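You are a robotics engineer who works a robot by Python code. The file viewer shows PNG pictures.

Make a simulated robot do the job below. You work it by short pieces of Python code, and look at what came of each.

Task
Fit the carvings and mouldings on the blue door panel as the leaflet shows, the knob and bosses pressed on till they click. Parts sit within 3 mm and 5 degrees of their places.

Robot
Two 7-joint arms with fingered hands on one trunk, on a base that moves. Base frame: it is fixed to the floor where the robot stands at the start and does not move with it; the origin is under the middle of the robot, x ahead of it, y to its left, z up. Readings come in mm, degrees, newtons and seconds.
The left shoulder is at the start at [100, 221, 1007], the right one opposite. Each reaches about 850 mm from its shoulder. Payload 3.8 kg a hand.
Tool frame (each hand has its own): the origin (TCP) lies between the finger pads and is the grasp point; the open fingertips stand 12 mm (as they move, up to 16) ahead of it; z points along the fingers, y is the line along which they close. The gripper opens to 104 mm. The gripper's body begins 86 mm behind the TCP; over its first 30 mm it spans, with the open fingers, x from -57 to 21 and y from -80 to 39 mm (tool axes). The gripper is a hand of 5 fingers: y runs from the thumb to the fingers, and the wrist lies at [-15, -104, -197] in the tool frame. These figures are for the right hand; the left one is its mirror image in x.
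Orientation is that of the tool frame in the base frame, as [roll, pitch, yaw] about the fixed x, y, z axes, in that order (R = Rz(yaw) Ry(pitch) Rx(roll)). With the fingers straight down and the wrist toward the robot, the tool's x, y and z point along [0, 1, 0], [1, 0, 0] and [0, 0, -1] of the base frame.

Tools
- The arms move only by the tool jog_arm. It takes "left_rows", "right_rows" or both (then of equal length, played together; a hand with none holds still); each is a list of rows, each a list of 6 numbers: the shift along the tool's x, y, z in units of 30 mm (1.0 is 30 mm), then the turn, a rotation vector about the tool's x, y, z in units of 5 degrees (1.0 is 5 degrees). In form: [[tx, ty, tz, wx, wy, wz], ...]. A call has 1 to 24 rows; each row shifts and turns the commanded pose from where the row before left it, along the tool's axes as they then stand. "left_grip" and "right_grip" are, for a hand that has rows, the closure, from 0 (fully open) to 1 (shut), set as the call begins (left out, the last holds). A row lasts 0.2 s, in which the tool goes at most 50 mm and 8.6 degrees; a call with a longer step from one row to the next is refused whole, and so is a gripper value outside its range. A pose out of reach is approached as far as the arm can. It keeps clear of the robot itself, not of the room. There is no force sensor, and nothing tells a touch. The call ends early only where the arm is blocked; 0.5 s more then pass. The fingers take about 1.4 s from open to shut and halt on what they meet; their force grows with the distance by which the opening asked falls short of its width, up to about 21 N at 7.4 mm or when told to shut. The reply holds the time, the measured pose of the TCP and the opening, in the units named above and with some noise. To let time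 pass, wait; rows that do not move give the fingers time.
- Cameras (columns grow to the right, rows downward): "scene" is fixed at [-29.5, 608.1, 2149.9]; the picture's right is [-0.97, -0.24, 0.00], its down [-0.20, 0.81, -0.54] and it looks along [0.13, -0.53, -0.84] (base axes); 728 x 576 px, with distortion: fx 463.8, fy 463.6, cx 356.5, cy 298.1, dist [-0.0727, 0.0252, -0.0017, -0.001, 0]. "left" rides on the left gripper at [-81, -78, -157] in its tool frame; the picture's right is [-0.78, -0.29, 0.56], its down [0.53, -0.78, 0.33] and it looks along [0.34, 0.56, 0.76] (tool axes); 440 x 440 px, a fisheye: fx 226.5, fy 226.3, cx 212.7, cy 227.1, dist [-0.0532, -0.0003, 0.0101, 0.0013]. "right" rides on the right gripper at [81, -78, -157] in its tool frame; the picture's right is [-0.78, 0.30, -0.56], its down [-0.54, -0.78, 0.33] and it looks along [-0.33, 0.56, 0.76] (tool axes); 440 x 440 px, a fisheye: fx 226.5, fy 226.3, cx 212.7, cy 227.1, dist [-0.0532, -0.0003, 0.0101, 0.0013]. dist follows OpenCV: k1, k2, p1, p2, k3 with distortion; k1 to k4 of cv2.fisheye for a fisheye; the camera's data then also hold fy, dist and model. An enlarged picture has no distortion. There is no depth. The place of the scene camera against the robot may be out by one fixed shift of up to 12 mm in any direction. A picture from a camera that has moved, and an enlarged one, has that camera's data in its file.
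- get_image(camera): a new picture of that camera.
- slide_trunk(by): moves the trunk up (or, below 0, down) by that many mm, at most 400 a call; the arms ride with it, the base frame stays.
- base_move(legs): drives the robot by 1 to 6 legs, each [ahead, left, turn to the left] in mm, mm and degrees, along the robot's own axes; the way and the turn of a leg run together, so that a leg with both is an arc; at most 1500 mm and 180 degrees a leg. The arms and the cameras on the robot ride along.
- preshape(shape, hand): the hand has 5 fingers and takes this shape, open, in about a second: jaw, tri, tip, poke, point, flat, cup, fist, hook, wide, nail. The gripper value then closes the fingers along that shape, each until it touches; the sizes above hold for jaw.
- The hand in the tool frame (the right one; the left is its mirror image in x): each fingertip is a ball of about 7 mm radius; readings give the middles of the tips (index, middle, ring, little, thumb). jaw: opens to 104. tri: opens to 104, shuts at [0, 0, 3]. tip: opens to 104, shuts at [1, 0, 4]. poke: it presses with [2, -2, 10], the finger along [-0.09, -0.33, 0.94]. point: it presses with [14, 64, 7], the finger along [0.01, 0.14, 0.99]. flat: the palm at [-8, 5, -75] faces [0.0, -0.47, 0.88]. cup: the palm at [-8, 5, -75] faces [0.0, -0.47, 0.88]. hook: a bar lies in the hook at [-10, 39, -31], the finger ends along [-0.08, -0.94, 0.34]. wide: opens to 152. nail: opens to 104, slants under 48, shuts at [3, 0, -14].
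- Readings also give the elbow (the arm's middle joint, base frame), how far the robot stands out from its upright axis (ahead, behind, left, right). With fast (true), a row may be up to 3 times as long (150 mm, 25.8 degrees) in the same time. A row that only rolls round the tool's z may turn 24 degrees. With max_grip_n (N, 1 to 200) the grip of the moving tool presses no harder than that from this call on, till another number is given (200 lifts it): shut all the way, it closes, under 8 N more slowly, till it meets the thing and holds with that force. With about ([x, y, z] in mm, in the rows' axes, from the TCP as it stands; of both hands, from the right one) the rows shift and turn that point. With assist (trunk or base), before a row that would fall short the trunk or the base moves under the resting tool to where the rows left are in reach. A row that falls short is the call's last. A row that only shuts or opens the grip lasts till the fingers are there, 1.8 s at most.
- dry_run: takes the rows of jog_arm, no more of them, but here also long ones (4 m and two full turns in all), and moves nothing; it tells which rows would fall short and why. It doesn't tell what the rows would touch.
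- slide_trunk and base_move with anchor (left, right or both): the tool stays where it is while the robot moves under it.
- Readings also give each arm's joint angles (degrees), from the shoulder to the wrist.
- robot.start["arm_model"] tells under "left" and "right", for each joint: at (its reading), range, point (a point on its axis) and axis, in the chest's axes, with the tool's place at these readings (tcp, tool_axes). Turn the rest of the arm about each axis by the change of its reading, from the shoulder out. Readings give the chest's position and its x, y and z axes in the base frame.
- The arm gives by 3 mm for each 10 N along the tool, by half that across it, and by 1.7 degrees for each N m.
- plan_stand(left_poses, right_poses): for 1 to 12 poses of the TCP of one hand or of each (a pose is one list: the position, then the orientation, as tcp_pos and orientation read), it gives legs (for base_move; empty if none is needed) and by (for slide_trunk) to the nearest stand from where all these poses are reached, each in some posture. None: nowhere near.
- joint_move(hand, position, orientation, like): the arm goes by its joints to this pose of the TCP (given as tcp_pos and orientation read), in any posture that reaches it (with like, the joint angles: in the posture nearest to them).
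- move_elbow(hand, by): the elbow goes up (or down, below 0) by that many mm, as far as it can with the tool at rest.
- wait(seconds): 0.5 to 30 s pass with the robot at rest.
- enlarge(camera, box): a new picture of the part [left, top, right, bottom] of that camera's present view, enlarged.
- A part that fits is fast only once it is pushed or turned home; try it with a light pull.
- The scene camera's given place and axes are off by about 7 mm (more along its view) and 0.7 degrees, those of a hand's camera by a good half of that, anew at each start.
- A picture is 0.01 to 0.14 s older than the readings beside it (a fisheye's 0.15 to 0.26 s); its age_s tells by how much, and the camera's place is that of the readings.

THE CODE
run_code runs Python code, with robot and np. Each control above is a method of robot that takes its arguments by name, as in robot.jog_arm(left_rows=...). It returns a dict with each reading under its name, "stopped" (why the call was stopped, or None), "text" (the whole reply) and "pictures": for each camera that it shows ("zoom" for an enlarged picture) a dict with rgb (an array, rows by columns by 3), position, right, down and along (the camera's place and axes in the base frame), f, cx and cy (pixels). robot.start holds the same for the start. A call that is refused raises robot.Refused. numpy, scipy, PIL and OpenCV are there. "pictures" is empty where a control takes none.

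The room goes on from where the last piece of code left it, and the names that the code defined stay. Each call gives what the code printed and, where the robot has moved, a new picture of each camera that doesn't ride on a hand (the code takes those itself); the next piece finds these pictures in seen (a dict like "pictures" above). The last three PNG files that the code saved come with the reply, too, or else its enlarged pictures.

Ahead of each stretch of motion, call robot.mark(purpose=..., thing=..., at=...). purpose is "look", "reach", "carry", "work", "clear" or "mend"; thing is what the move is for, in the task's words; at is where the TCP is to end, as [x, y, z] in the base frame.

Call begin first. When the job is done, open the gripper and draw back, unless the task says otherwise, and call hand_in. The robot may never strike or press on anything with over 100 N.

Request:
begin()

```text
The code runs in /workdir/runs/start0.
t: 0.0
left_tcp_pos: [430.8, -27.6, 1078.4]
left_orientation: [-180.0, -0.1, 90.1]
left_opening: 103.7
left_shape: jaw
left_fingertips: [[-5.9, 58.4, 3.2], [11.5, 59.5, 4.2], [27.8, 60.1, -0.7], [43.0, 58.0, -18.7], [0.0, -58.7, 2.5]]
left_joint angles: [131.5, 16.9, -63.1, 105.8, 82.4, -115.2, 84.0]
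left_elbow: [358.8, 280.4, 1128.8]
right_tcp_pos: [369.4, -467.3, 1106.4]
right_orientation: [-180.0, 0.0, 90.0]
right_opening: 103.4
right_shape: jaw
right_fingertips: [[6.4, 57.4, 3.2], [-10.8, 59.0, 3.8], [-27.8, 58.6, -0.7], [-43.0, 57.1, -18.5], [0.3, -59.0, 2.9]]
right_joint angles: [21.3, 86.1, 59.4, 104.1, 93.1, -115.2, 11.9]
right_elbow: [113.6, -515.0, 1013.1]
trunk travel left (down, up): [-104.0, 352.0]
robot x, y, heading: [1.1, 3.4, 0.1]
stands out: [506.0, 316.0, 345.0, 571.0]
chest position: [62.4, 0.4, 1019.1]
chest axes: [[0.9484, 0.0, -0.3171], [0.0, 1.0, 0.0001], [0.3171, -0.0001, 0.9484]]
at 0 s; pictures: scene
```

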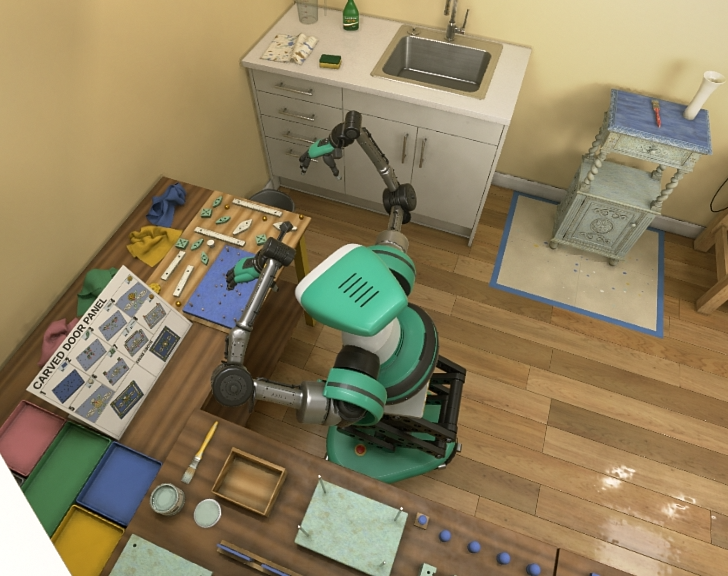

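```python
from PIL import Image
import os
print(robot.start.keys())
print(robot.start['arm_model'])
def save(p,name):
    Image.fromarray(p['rgb']).save(name)
z1=robot.enlarge(camera='scene',box=[20,255,200,445])
z2=robot.enlarge(camera='scene',box=[150,180,320,335])
for n,z in (('leaf',z1),('parts',z2)):
    p=z['pictures']['zoom']; print({k:v for k,v in p.items() if k!='rgb'},p['rgb'].shape); save(p,n+'.png')
print(z1['text'])
```

```text
dict_keys(['stopped', 'text', 't', 'left_tcp_pos', 'left_orientation', 'left_opening', 'left_shape', 'left_fingertips', 'left_joint angles', 'left_elbow', 'right_tcp_pos', 'right_orientation', 'right_opening', 'right_shape', 'right_fingertips', 'right_joint angles', 'right_elbow', 'trunk travel left (down, up)', 'robot x, y, heading', 'stands out', 'chest position', 'chest axes', 'pictures', 'arm_model'])
{'left': {'at': [131.52, 16.91, -63.14, 105.78, 82.44, -115.17, 84.04], 'range': [[-66.0, 170.0], [-23.0, 147.0], [-147.0, 147.0], [2.0, 144.0], [-164.0, 164.0], [-115.0, 115.0], [-172.0, 172.0]], 'point': [[39.6, 152.2, 0.2], [39.6, 221.2, 0.2], [102.4, 246.7, 55.7], [245.7, 280.9, 200.5], [234.1, 187.8, 256.1], [168.0, -13.0, 327.1], [213.3, -13.0, 296.0]], 'axis': [[0.0, -1.0, 0.0001], [-0.6631, 0.0001, 0.7485], [-0.7162, -0.2909, -0.6344], [0.6899, -0.4323, -0.5806], [0.2962, 0.9005, -0.3185], [-0.564, -0.1042, -0.8192], [-0.8236, -0.0007, 0.5671]], 'slides': [False, False, False, False, False, False, False], 'tcp': [329.6, -27.8, 173.1], 'tool_axes': [[-0.0008, 1.0, 0.0001], [0.9486, 0.0008, 0.3165], [0.3165, 0.0003, -0.9486]]}, 'right': {'at': [21.33, 86.13, 59.36, 104.09, 93.14, -115.17, 11.89], 'range': [[-66.0, 170.0], [-23.0, 147.0], [-147.0, 147.0], [2.0, 144.0], [-164.0, 164.0], [-115.0, 115.0], [-172.0, 172.0]], 'point':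 [[39.6, -152.0, 0.2], [39.6, -221.0, 0.2], [41.8, -308.4, -5.3], [51.6, -514.1, 11.0], [69.3, -523.5, 118.2], [103.1, -481.9, 334.7], [148.4, -481.8, 303.5]], 'axis': [[0.0, -1.0, 0.0001], [-0.9314, 0.0, -0.3641], [0.0245, -0.9977, -0.0627], [-0.9865, -0.0343, 0.1604], [0.1514, 0.1867, 0.9707], [0.1172, -0.9785, 0.1699], [0.824, 0.0003, -0.5666]], 'slides': [False, False, False, False, False, False, False], 'tcp': [264.7, -466.8, 180.7], 'tool_axes': [[-0.0004, 1.0, -0.0001], [0.9484, 0.0004, 0.3171], [0.3171, 0.0, -0.9484]]}}
{'position': array([ -29.5,  608.1, 2149.9]), 'right': array([-0.9697, -0.2441,  0.    ]), 'down': array([-0.2048,  0.8136, -0.5441]), 'along': array([ 0.1328, -0.5276, -0.839 ]), 'f': 1351.3, 'cx': 1102.2, 'cy': 128.3, 'age_s': 0.031} (575, 728, 3)
{'position': array([ -29.5,  608.1, 2149.9]), 'right': array([-0.9697, -0.2441,  0.    ]), 'down': array([-0.2048,  0.8136, -0.5441]), 'along': array([ 0.1328, -0.5276, -0.839 ]), 'f': 1692.6, 'cx': 813.4, 'cy': 437.4, 'age_s': 0.031} (575, 728, 3)
2.91 times; it has an f, cx and cy of its own
at 0 s; pictures: leaf.png, parts.png
```

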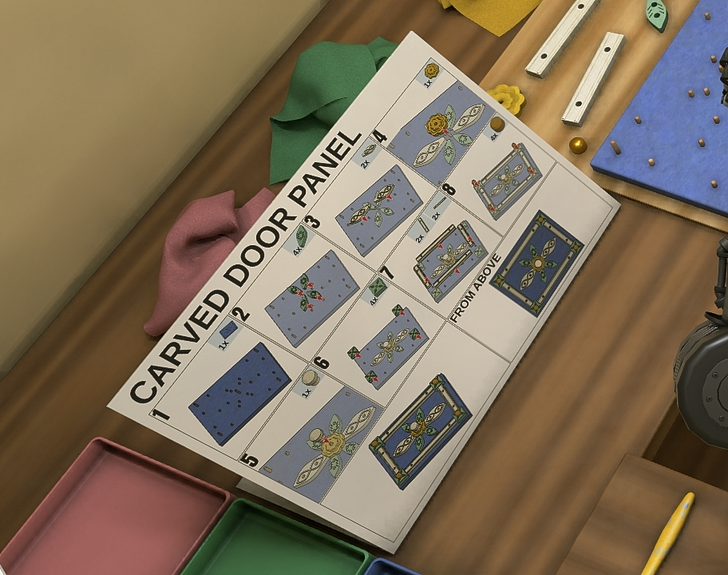

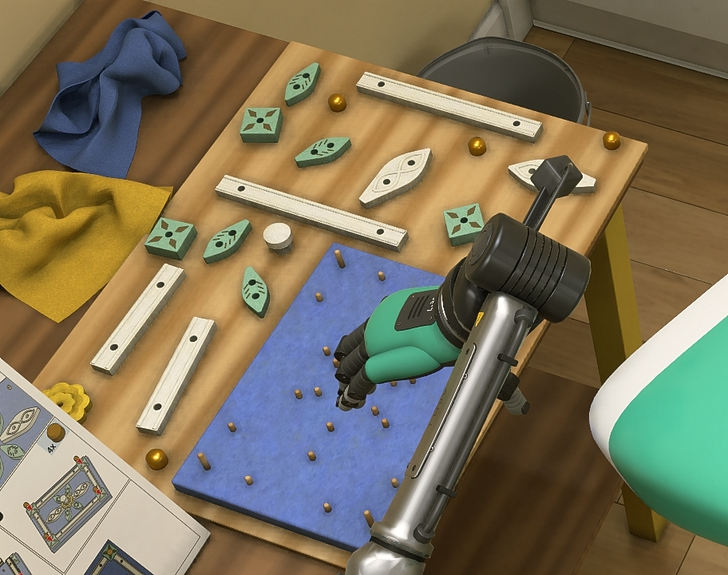

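```python
import cv2, pickle
def Z(cam,box):
    return robot.enlarge(camera=cam,box=box)['pictures']['zoom']
def ray(p,u,v):
    d=p['along']+p['right']*(u-p['cx'])/p['f']+p['down']*(v-p['cy'])/p['f']
    return d/np.linalg.norm(d)
def proj(p,X):
    X=np.asarray(X,float)-p['position']
    z=X@p['along']
    return np.stack([X@p['right']/z*p['f']+p['cx'],X@p['down']/z*p['f']+p['cy']],-1)
pl=z1['pictures']['zoom']
corn=[(107,406),(412,31),(621,204),(393,553)]
rays=[ray(pl,*c) for c in corn]
# homography from leaflet coords to rays
W,H=1800,1270
src=np.float32([[0,0],[W,0],[W,H],[0,H]])
nrm=np.float32([[(c[0]-pl['cx'])/pl['f'],(c[1]-pl['cy'])/pl['f']] for c in corn])
Hh=cv2.getPerspectiveTransform(src,nrm)
acc=np.zeros((H,W,3));wt=np.zeros((H,W,1))
for box in ([20,345,110,416],[60,300,150,371],[95,260,185,331],[110,300,200,371],[75,345,165,416],[60,375,150,446]):
    p=Z('scene',box); print(p['f'],p['rgb'].shape)
    K=np.array([[p['f'],0,p['cx']],[0,p['f'],p['cy']],[0,0,1]])
    M=K@Hh
    im=cv2.warpPerspective(p['rgb'],M,(W,H),flags=cv2.INTER_CUBIC|cv2.WARP_INVERSE_MAP)
    m=cv2.warpPerspective(np.ones(p['rgb'].shape[:2],np.float32),M,(W,H),flags=cv2.INTER_LINEAR|cv2.WARP_INVERSE_MAP)[...,None]>0.999
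    acc+=im*m;wt+=m
leaf=(acc/np.maximum(wt,1)).astype(np.uint8)
Image.fromarray(leaf).save('leaflet.png')
l=robot.get_image(camera='left');r=robot.get_image(camera='right')
print(l['pictures']['left'].keys())
save(l['pictures']['left'],'l.png');save(r['pictures']['right'],'r.png')
print({k:v for k,v in l['pictures']['left'].items() if k!='rgb'})
```

```text
3466.1 (575, 728, 3)
3536.0 (575, 728, 3)
3595.2 (575, 728, 3)
3598.6 (575, 728, 3)
3536.0 (575, 728, 3)
3500.7 (575, 728, 3)
dict_keys(['position', 'right', 'down', 'along', 'f', 'cx', 'cy', 'fy', 'dist', 'model', 'age_s', 'rgb'])
{'position': array([ 350.8, -109.4, 1236.2]), 'right': array([-0.2967, -0.7751, -0.5578]), 'down': array([-0.7768,  0.5356, -0.331 ]), 'along': array([ 0.5553,  0.3351, -0.7611]), 'f': 226.5, 'cx': 212.7, 'cy': 227.1, 'fy': 226.3, 'dist': array([-0.0532, -0.0003,  0.0101,  0.0013]), 'model': 'fisheye', 'age_s': 0.188}
at 0 s; pictures: leaflet.png, l.png, r.png
```

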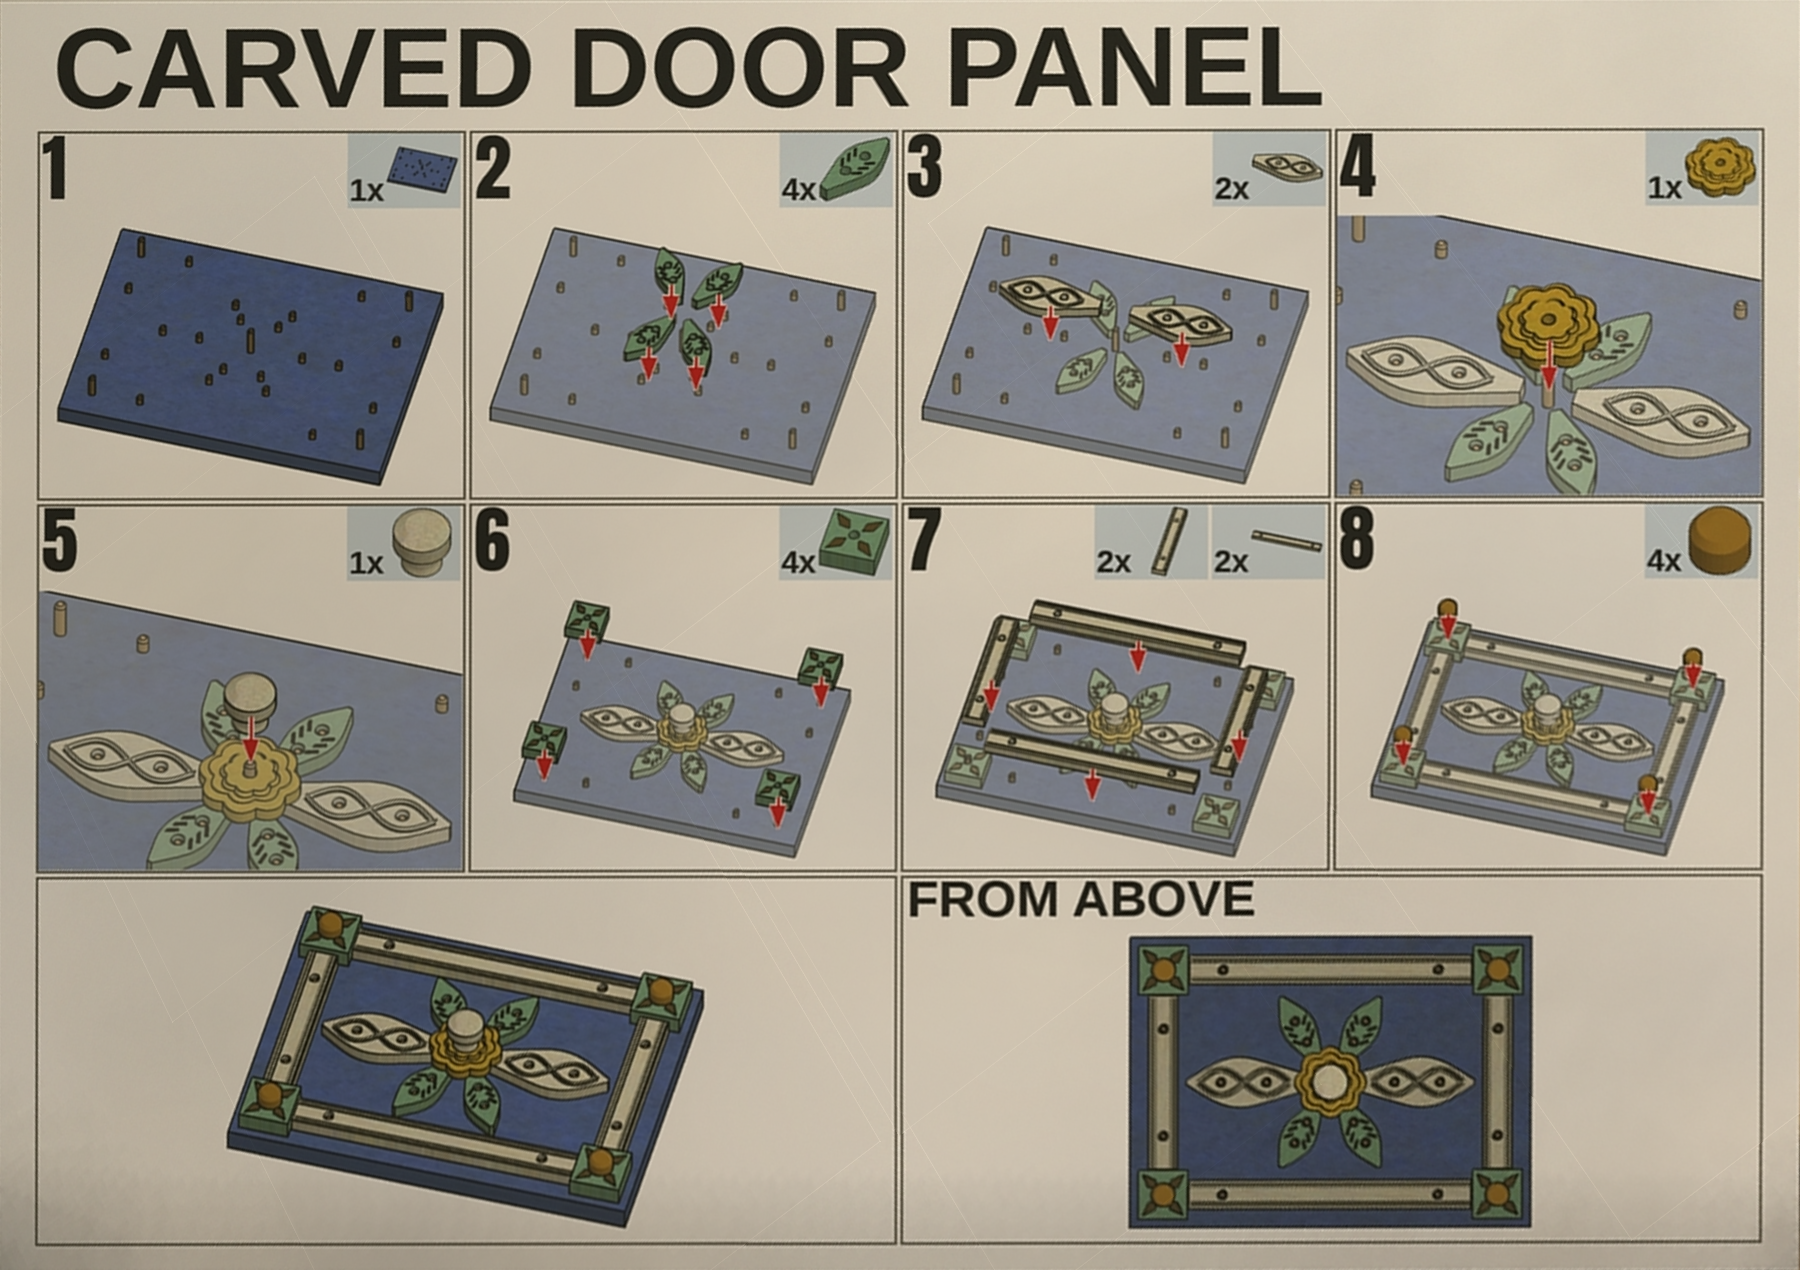

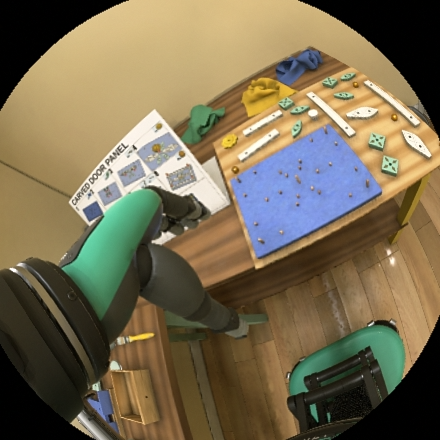

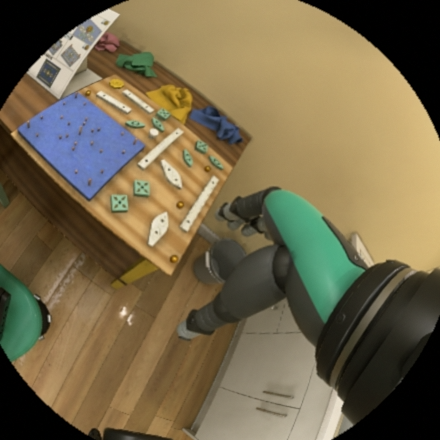

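```python
A={}
A['l1']=Z('left',[225,120,390,265])
A['l2']=Z('left',[290,60,440,190])
A['r1']=Z('right',[10,70,235,280])
for k,p in A.items():
    print(k,{kk:v for kk,v in p.items() if kk!='rgb'},p['rgb'].shape)
    Image.fromarray(p['rgb']).resize((p['rgb'].shape[1]*2,p['rgb'].shape[0]*2),Image.BICUBIC).save(k+'.png')
```

```text
l1 {'position': array([ 350.8, -109.4, 1236.2]), 'right': array([-0.2967, -0.7751, -0.5578]), 'down': array([-0.7768,  0.5356, -0.331 ]), 'along': array([ 0.5553,  0.3351, -0.7611]), 'f': 382.8, 'cx': -21.2, 'cy': 315.7, 'age_s': 0.188} (440, 440, 3)
l2 {'position': array([ 350.8, -109.4, 1236.2]), 'right': array([-0.2967, -0.7751, -0.5578]), 'down': array([-0.7768,  0.5356, -0.331 ]), 'along': array([ 0.5553,  0.3351, -0.7611]), 'f': 223.2, 'cx': -38.9, 'cy': 478.6, 'age_s': 0.188} (440, 440, 3)
r1 {'position': array([ 292.9, -384.7, 1263.7]), 'right': array([ 0.2969, -0.7755,  0.5572]), 'down': array([-0.7777, -0.5349, -0.3303]), 'along': array([ 0.5542, -0.3352, -0.7619]), 'f': 175.4, 'cx': 375.9, 'cy': 375.9, 'age_s': 0.236} (440, 440, 3)
at 0 s; pictures: l1.png, l2.png, r1.png
```

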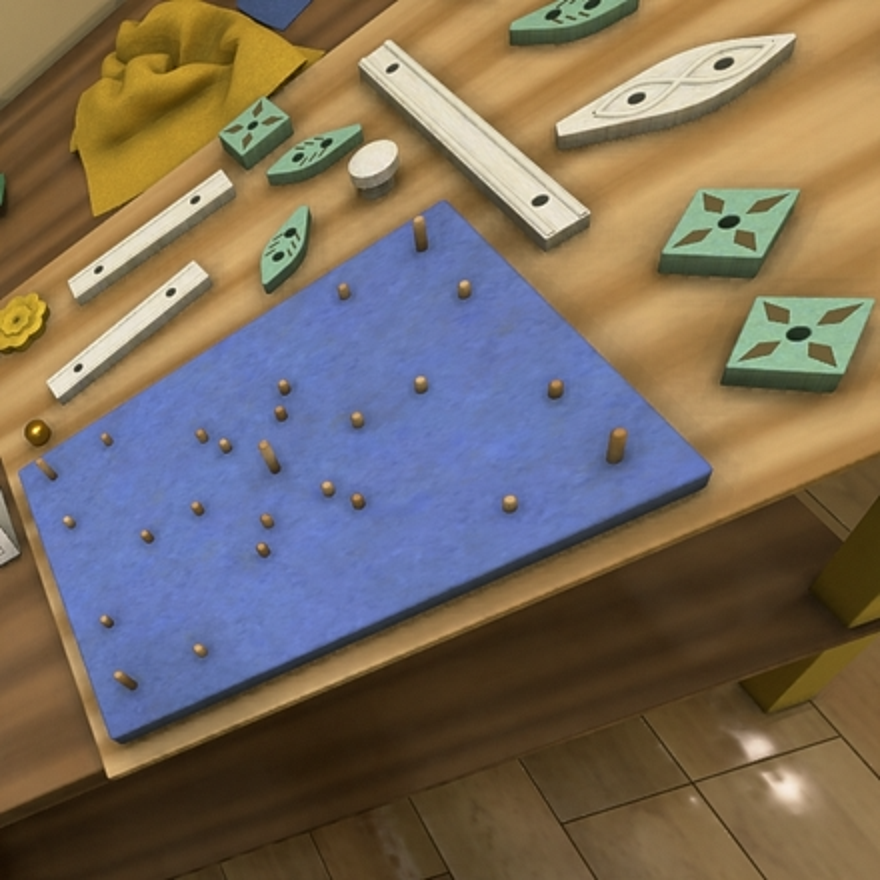

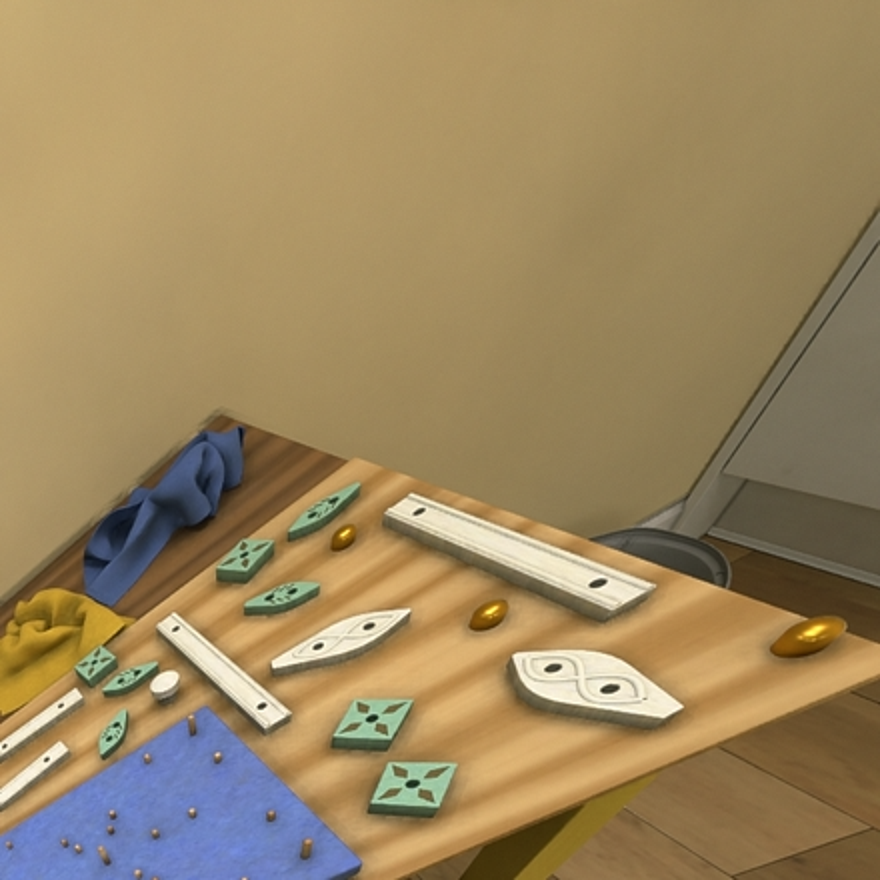

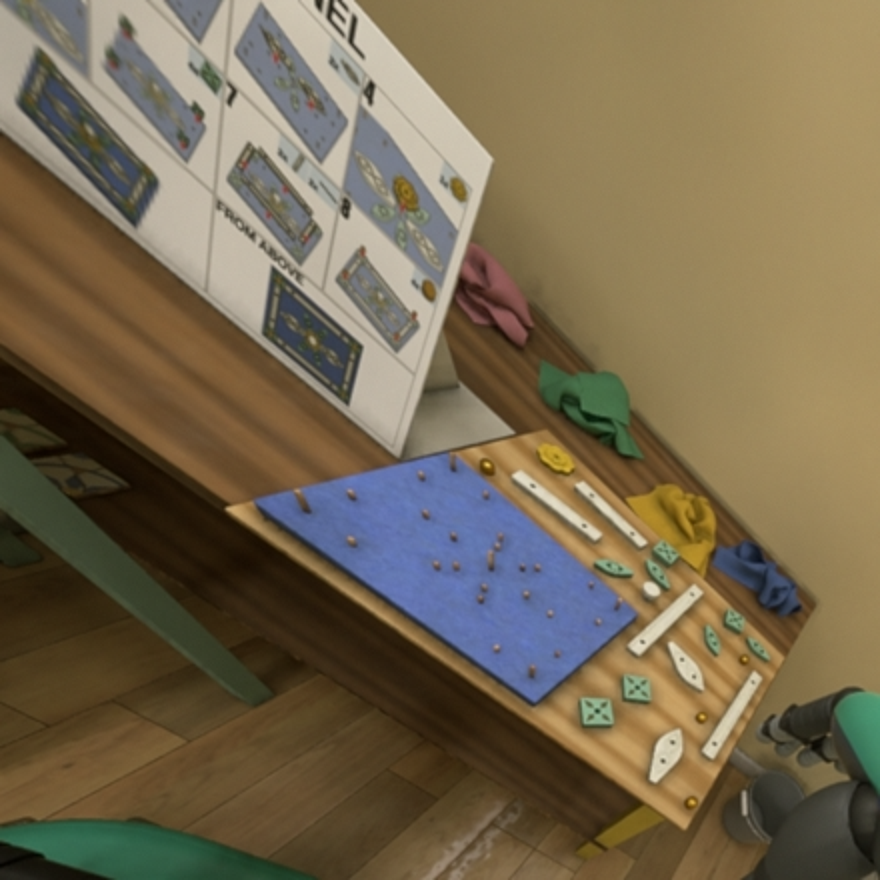

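```python
A['s1']=z2['pictures']['zoom']
def tri(obs):
    M=np.zeros((3,3));b=np.zeros(3);R=[]
    for p,u,v in obs:
        d=ray(p,u,v);Q=np.eye(3)-np.outer(d,d);M+=Q;b+=Q@p['position'];R.append((Q,p['position']))
    X=np.linalg.solve(M,b)
    return X,[round(float(np.linalg.norm(Q@(X-o))),1) for Q,o in R]
def h2(u,v): return ((u+.5)/2-.5,(v+.5)/2-.5)
np.set_printoptions(precision=1,suppress=True,linewidth=160)
print(tri([(A['s1'],334,243),(A['l1'],*h2(443,201)),(A['r1'],*h2(636,617))]))
print(tri([(A['s1'],173,482),(A['l1'],*h2(20,470)),(A['r1'],*h2(456,453))]))
print(tri([(A['l1'],*h2(712,466)),(A['r1'],*h2(533,700))]))
print(tri([(A['l1'],*h2(113,739)),(A['r1'],*h2(256,498))]))
print('board',tri([(A['l1'],*h2(108,777)),(A['r1'],*h2(227,509))]))
print('board',tri([(A['s1'],648,143),(A['r1'],*h2(685,829))]))
print('board',tri([(A['s1'],291,41),(A['l2'],*h2(357,457))]))
print('block',tri([(A['s1'],464,222),(A['l1'],*h2(729,222)),(A['r1'],*h2(636,688))]))
```

```text
(array([ 696.1, -315.6,  835.4]), [8.7, 8.9, 6.1])
(array([733. , -27.8, 832. ]), [2.9, 5.7, 3.6])
(array([ 493.6, -289.9,  825.1]), [0.4, 0.4])
(array([527.9,   5.3, 818.8]), [1.7, 1.7])
board (array([515.6,  25.1, 795.7]), [0.5, 0.5])
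board (array([ 432.3, -516.7,  853.3]), [3.1, 3.1])
board (array([ 872.3, -587.4,  812. ]), [10.2, 10.2])
block (array([ 583.4, -373.8,  836.6]), [7.4, 8.6, 2.2])
at 0 s; pictures: none, as the robot has not moved
```

```python
np.set_printoptions(precision=4,suppress=True,linewidth=160)
print(l.keys()); print(l['text'])
for i in range(3):
    r=robot.get_image(camera='right'); p=r['pictures']['right']; print(r.get('t'),p['position'],p['along'],p['age_s'])
w=robot.wait(seconds=0.5); print(w['text'])
for i in range(2):
    r=robot.get_image(camera='right'); p=r['pictures']['right']; print(r.get('t'),p['position'],p['along'],p['age_s'])
```

```text
dict_keys(['stopped', 'text', 'taken', 'pictures'])
taken
None [ 292.9 -384.7 1263.7] [ 0.5542 -0.3352 -0.7619] 0.236
None [ 292.9 -384.7 1263.7] [ 0.5542 -0.3352 -0.7619] 0.236
None [ 292.9 -384.7 1263.7] [ 0.5542 -0.3352 -0.7619] 0.236
t: 0.5
left_tcp_pos: [430.7, -27.6, 1078.5]
left_orientation: [179.9, -0.1, 90.1]
left_opening: 103.7
left_shape: jaw
left_fingertips: [[-5.9, 58.4, 3.2], [11.5, 59.5, 4.2], [27.8, 60.1, -0.7], [43.0, 58.0, -18.7], [0.0, -58.7, 2.5]]
left_joint angles: [131.5, 16.9, -63.1, 105.8, 82.4, -115.2, 84.0]
left_elbow: [358.8, 280.4, 1128.8]
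right_tcp_pos: [369.4, -467.3, 1106.4]
right_orientation: [-180.0, 0.0, 90.0]
right_opening: 103.4
right_shape: jaw
right_fingertips: [[6.4, 57.4, 3.2], [-10.8, 59.0, 3.8], [-27.8, 58.6, -0.7], [-43.0, 57.1, -18.5], [0.3, -59.0, 2.9]]
right_joint angles: [21.3, 86.1, 59.4, 104.1, 93.1, -115.2, 11.9]
right_elbow: [113.6, -515.0, 1013.1]
trunk travel left (down, up): [-104.0, 352.0]
robot x, y, heading: [1.1, 3.4, 0.1]
stands out: [506.0, 316.0, 345.0, 571.0]
chest position: [62.4, 0.4, 1019.1]
chest axes: [[0.9484, 0.0, -0.3171], [0.0, 1.0, 0.0001], [0.3171, -0.0001, 0.9484]]
None [ 292.9 -384.6 1263.7] [ 0.5542 -0.3354 -0.7618] 0.246
None [ 292.9 -384.6 1263.7] [ 0.5542 -0.3354 -0.7618] 0.246
at 1 s; pictures: scene
```

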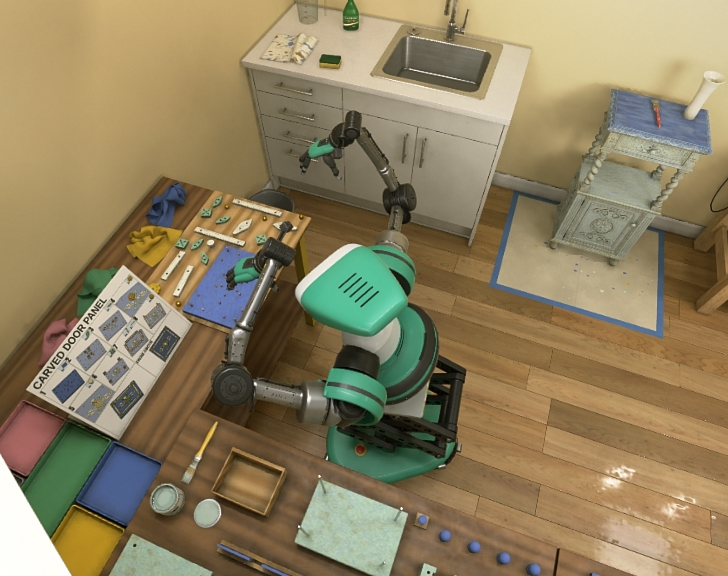

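```python
from scipy.spatial.transform import Rotation as Rot
np.set_printoptions(precision=2,suppress=True,linewidth=170)
def full(cam): return robot.get_image(camera=cam)['pictures'][cam]
def projfull(p,X):
    X=np.atleast_2d(np.asarray(X,float))-p['position']
    c=np.stack([X@p['right'],X@p['down'],X@p['along']],-1)
    d=p['dist']
    if p['model']=='fisheye':
        r=np.hypot(c[:,0],c[:,1]);th=np.arctan2(r,c[:,2])
        td=th*(1+d[0]*th**2+d[1]*th**4+d[2]*th**6+d[3]*th**8)
        x=c[:,0]/r*td;y=c[:,1]/r*td
    else:
        a=c[:,0]/c[:,2];b=c[:,1]/c[:,2];r2=a*a+b*b;k=1+d[0]*r2+d[1]*r2**2+d[4]*r2**3
        x=a*k+2*d[2]*a*b+d[3]*(r2+2*a*a);y=b*k+d[2]*(r2+2*b*b)+2*d[3]*a*b
    return np.stack([x*p['f']+p['cx'],y*p['fy']+p['cy']],-1)
def snap(cam,X,half,pf=None):
    pf=pf or full(cam)
    X=np.asarray(X,float)
    c=projfull(pf,X)[0]
    s=half/np.linalg.norm(X-pf['position'])*pf['f']
    Hh,Ww=pf['rgb'].shape[:2]
    sx=s*Ww/Hh
    box=[max(0,c[0]-sx),max(0,c[1]-s),min(Ww,c[0]+sx),min(Hh,c[1]+s)]
    p=Z(cam,[int(round(b)) for b in box]); p['cam']=cam
    return p
def topview(ps,z,xr,yr,s):
    # picture: up = +x, left = +y
    xs=np.arange(xr[1],xr[0],-1/s);ys=np.arange(yr[1],yr[0],-1/s)
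    G=np.stack(np.broadcast_arrays(xs[:,None],ys[None,:],np.full((1,1),float(z))),-1)
    acc=np.zeros(G.shape);wt=np.zeros(G.shape[:2]+(1,))
    for p in ps:
        uv=proj(p,G).astype(np.float32);h,w=p['rgb'].shape[:2]
        m=np.clip(np.minimum(np.minimum(uv[...,0],w-1-uv[...,0]),np.minimum(uv[...,1],h-1-uv[...,1])),0,30)[...,None]
        m=m*(((G-p['position'])@p['along'])>0)[...,None]
        acc+=cv2.remap(p['rgb'],uv[...,0],uv[...,1],cv2.INTER_CUBIC)*m;wt+=m
    return (acc/np.maximum(wt,1e-6)).astype(np.uint8)
def grid(im,xr,yr,s,step=50):
    im=im.copy()
    for x in np.arange(np.ceil(xr[0]/step)*step,xr[1],step):
        v=int(round((xr[1]-x)*s));cv2.line(im,(0,v),(12,v),(255,0,0),1);cv2.putText(im,'%d'%x,(14,v+4),0,.45,(255,0,0),1)
    for y in np.arange(np.ceil(yr[0]/step)*step,yr[1],step):
        u=int(round((yr[1]-y)*s));cv2.line(im,(u,0),(u,12),(255,0,0),1);cv2.putText(im,'%d'%y,(u-15,26),0,.45,(255,0,0),1)
    return im
S0={}
for cam in ('scene','left','right'):
    pf=full(cam);S0[cam]=[]
    for x in (520,670,820):
        for y in (-20,-180,-340,-500):
            try: S0[cam].append(snap(cam,[x,y,825],115,pf))
            except Exception as e: print(cam,x,y,e)
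    print(cam,[p['f'] for p in S0[cam]])
xr=(400,950);yr=(-620,100)
for cam in S0:
    Image.fromarray(grid(topview(S0[cam],825,xr,yr,2),xr,yr,2)).save('top_'+cam+'.png')
```

```text
scene [3865.2, 4075.4, 4238.5, 4476.3, 3968.5, 4143.1, 4372.9, 4604.8, 4068.8, 4261.9, 4500.3, 4661.1]
left [740.0, 519.2, 208.6, 236.7, 922.3, 695.0, 444.3, 263.5, 1039.0, 807.1, 574.2, 273.5]
right [237.0, 411.8, 664.0, 881.1, 262.1, 587.1, 844.4, 1054.0, 507.6, 699.0, 937.7, 1161.2]
at 1 s; pictures: top_scene.png, top_left.png, top_right.png
```

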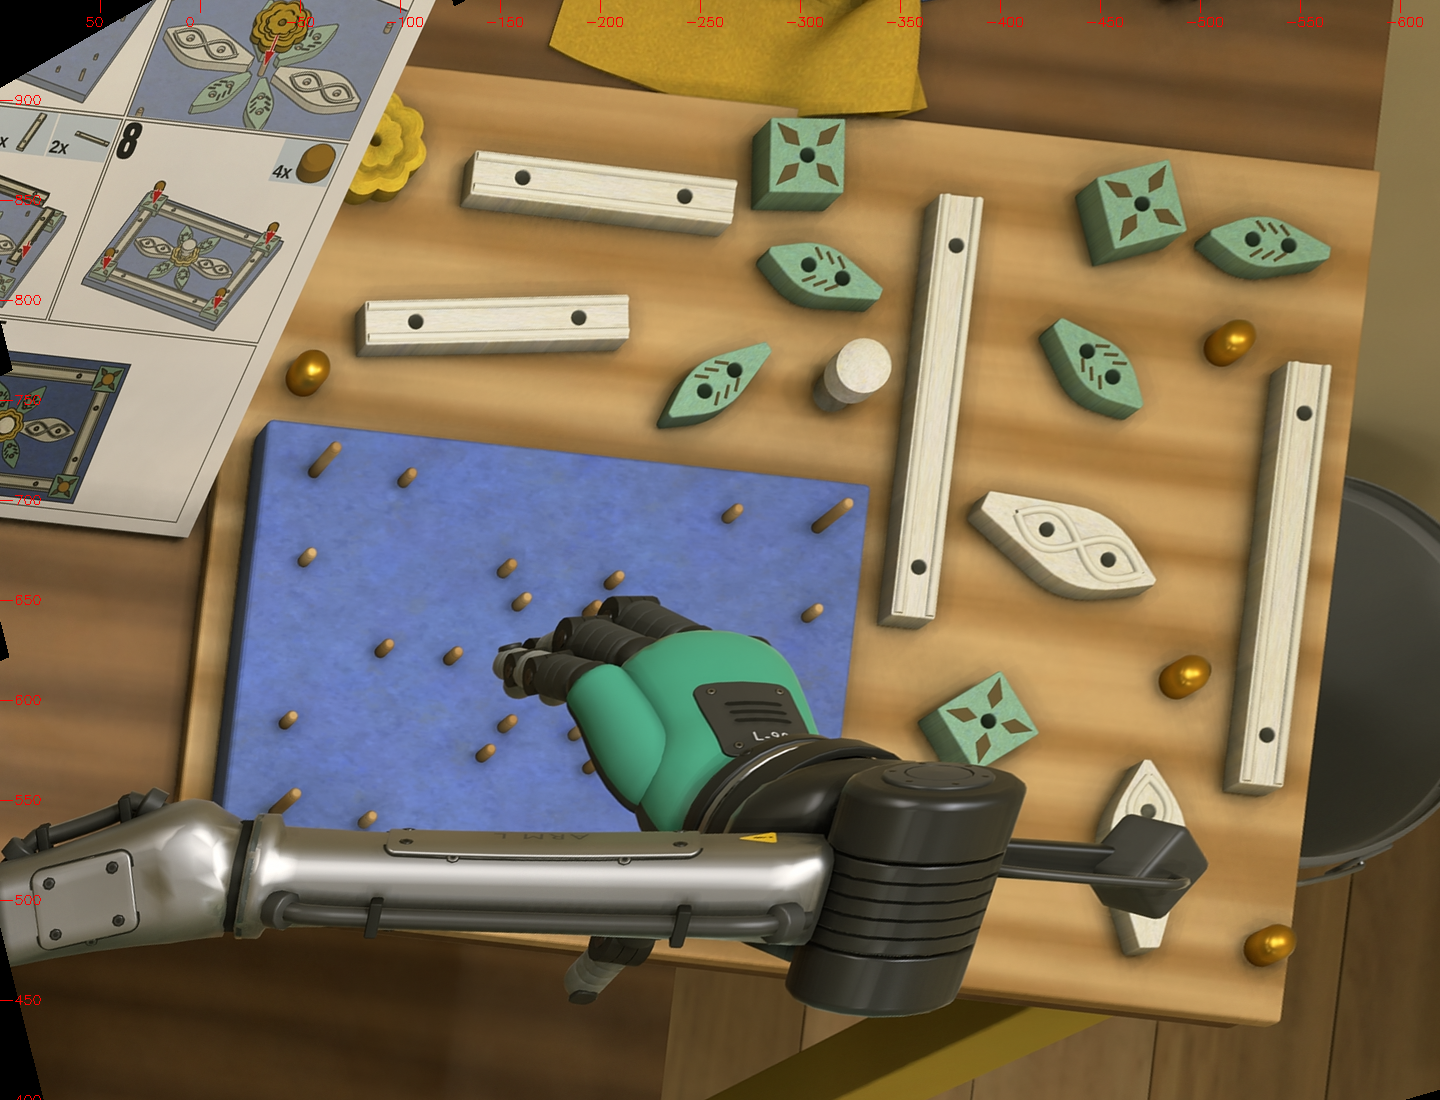

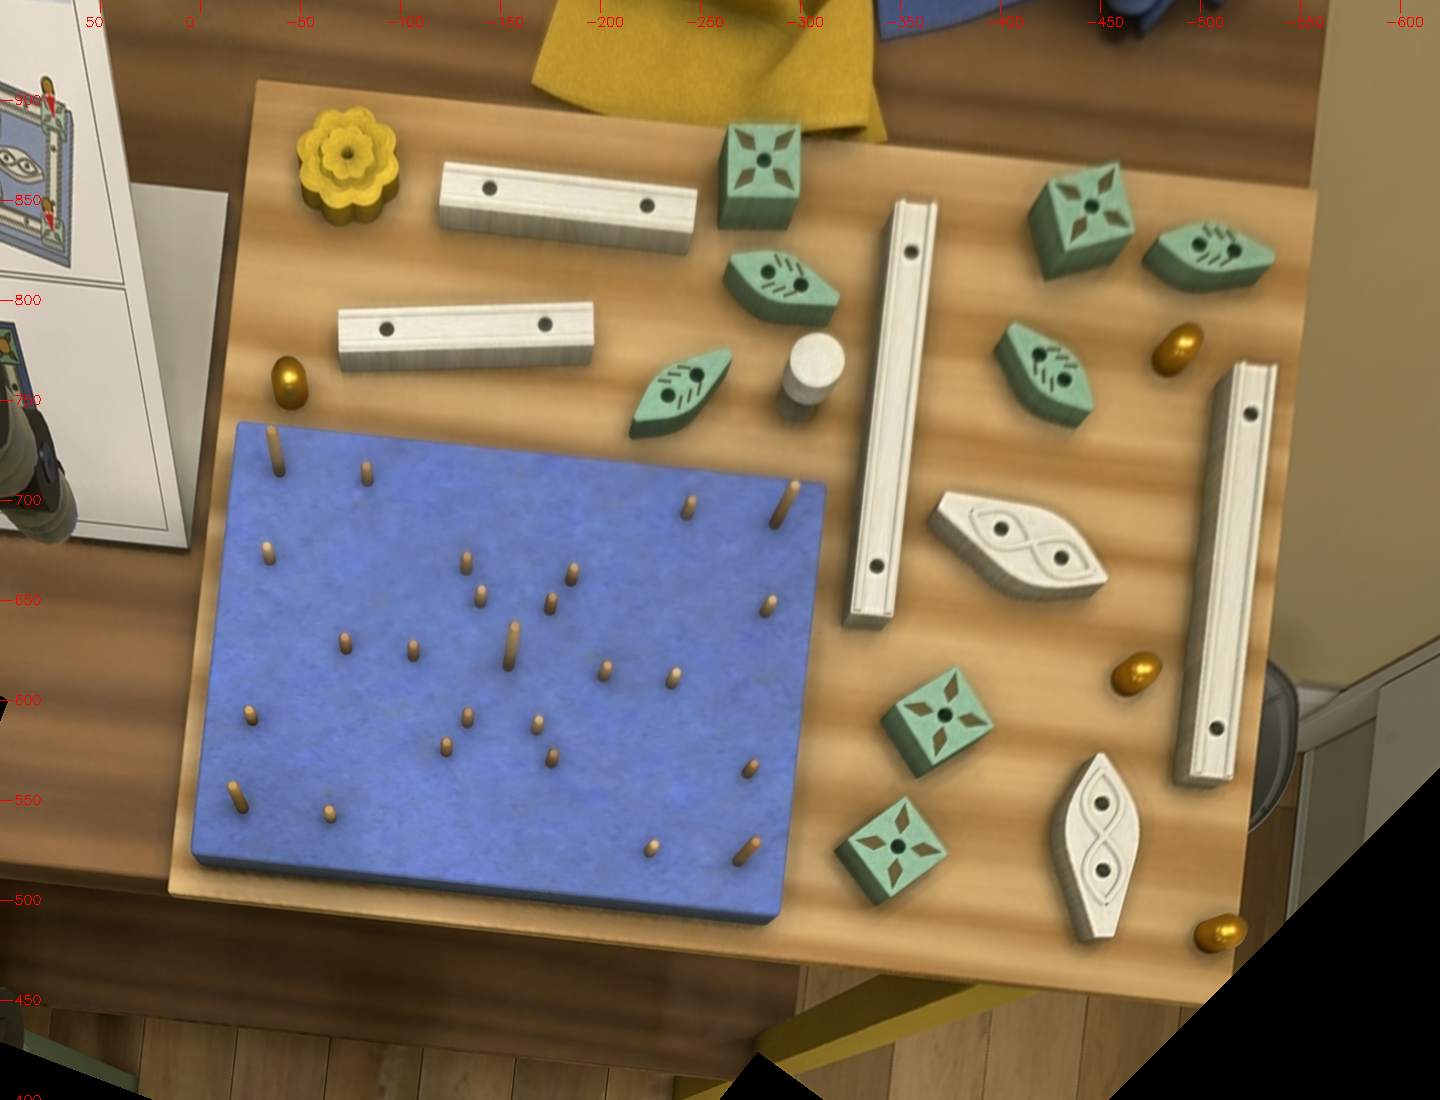

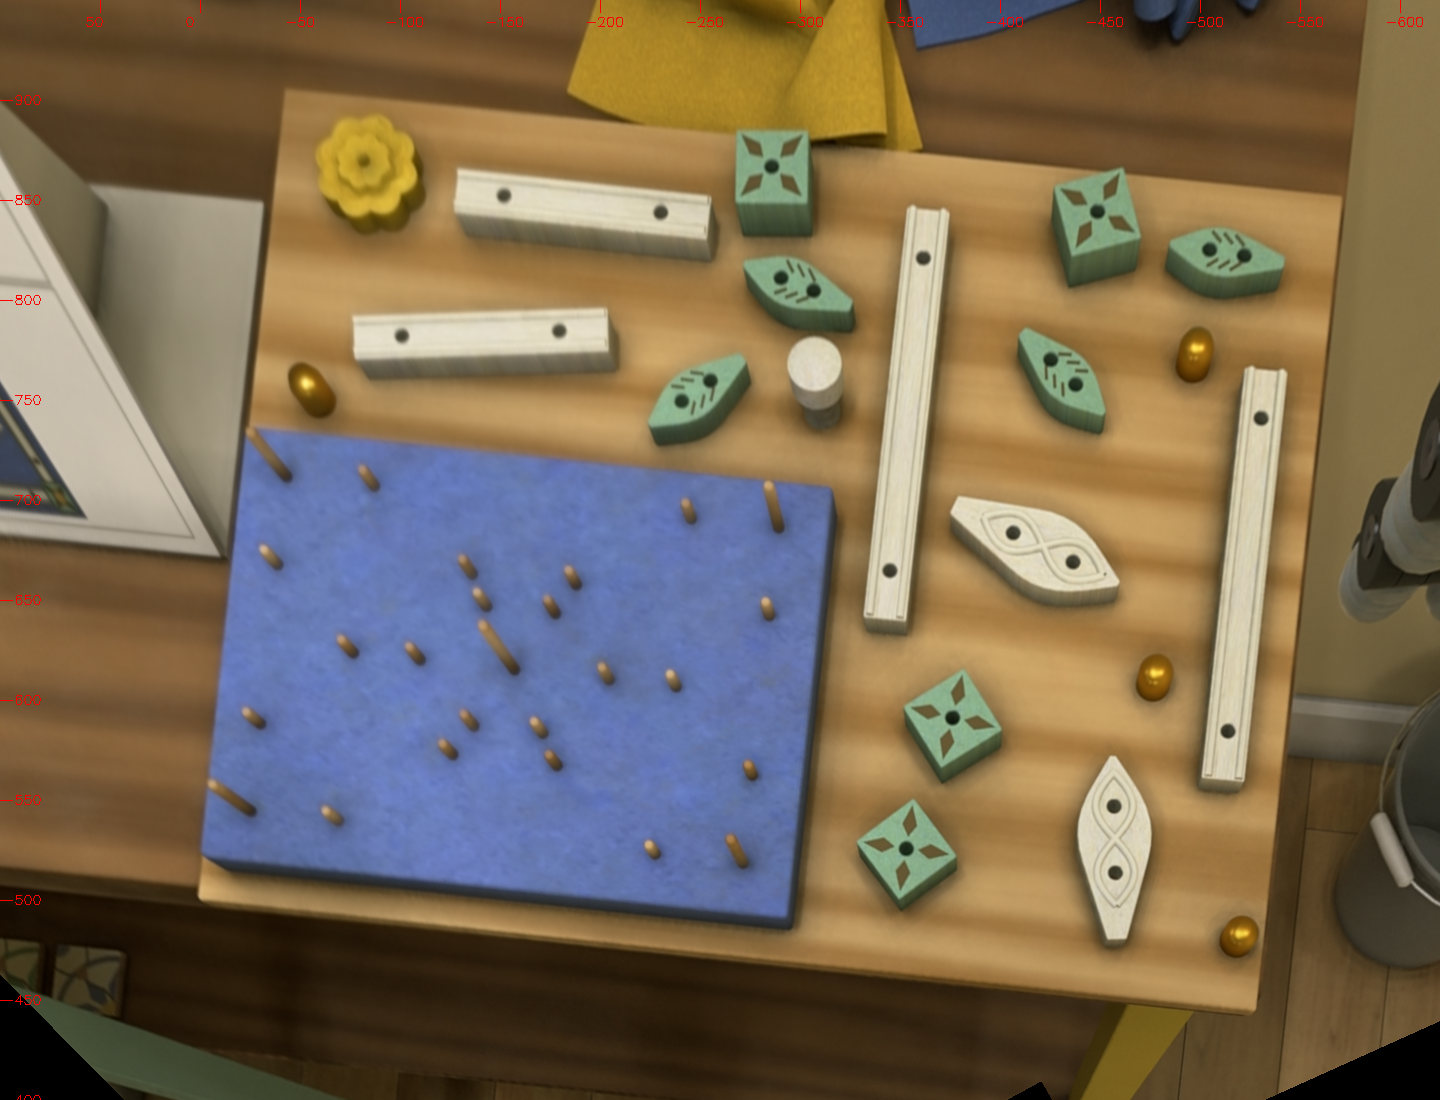

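```python
a=Image.fromarray(leaf[920:1240,1110:1550]).resize((1320,960),Image.LANCZOS);a.save('above.png')
pf=full('left');pr=full('right');ps=full('scene')
ims=[]
for X in ([757,-241,825],[810,-291,825],[765,-425,825],[826,-508,825],[875,-74,825]):
    row=[]
    for cam,f_,off in (('scene',ps,[2,-22,0]),('left',pf,[0,0,0])):
        Y=np.array(X)+off
        p=snap(cam,Y,55,f_)
        row.append(topview([p],825,(Y[0]-40,Y[0]+40),(Y[1]-40,Y[1]+40),4.5)[:360,:360])
    ims.append(np.vstack(row))
Image.fromarray(np.hstack(ims)).save('leaves.png')
Image.fromarray(np.hstack([leaf[130:500,470:900],leaf[130:500,1330:1770]])).resize((1740,740),Image.LANCZOS).save('st.png')
```

```text
at 1 s; pictures: above.png, leaves.png, st.png
```

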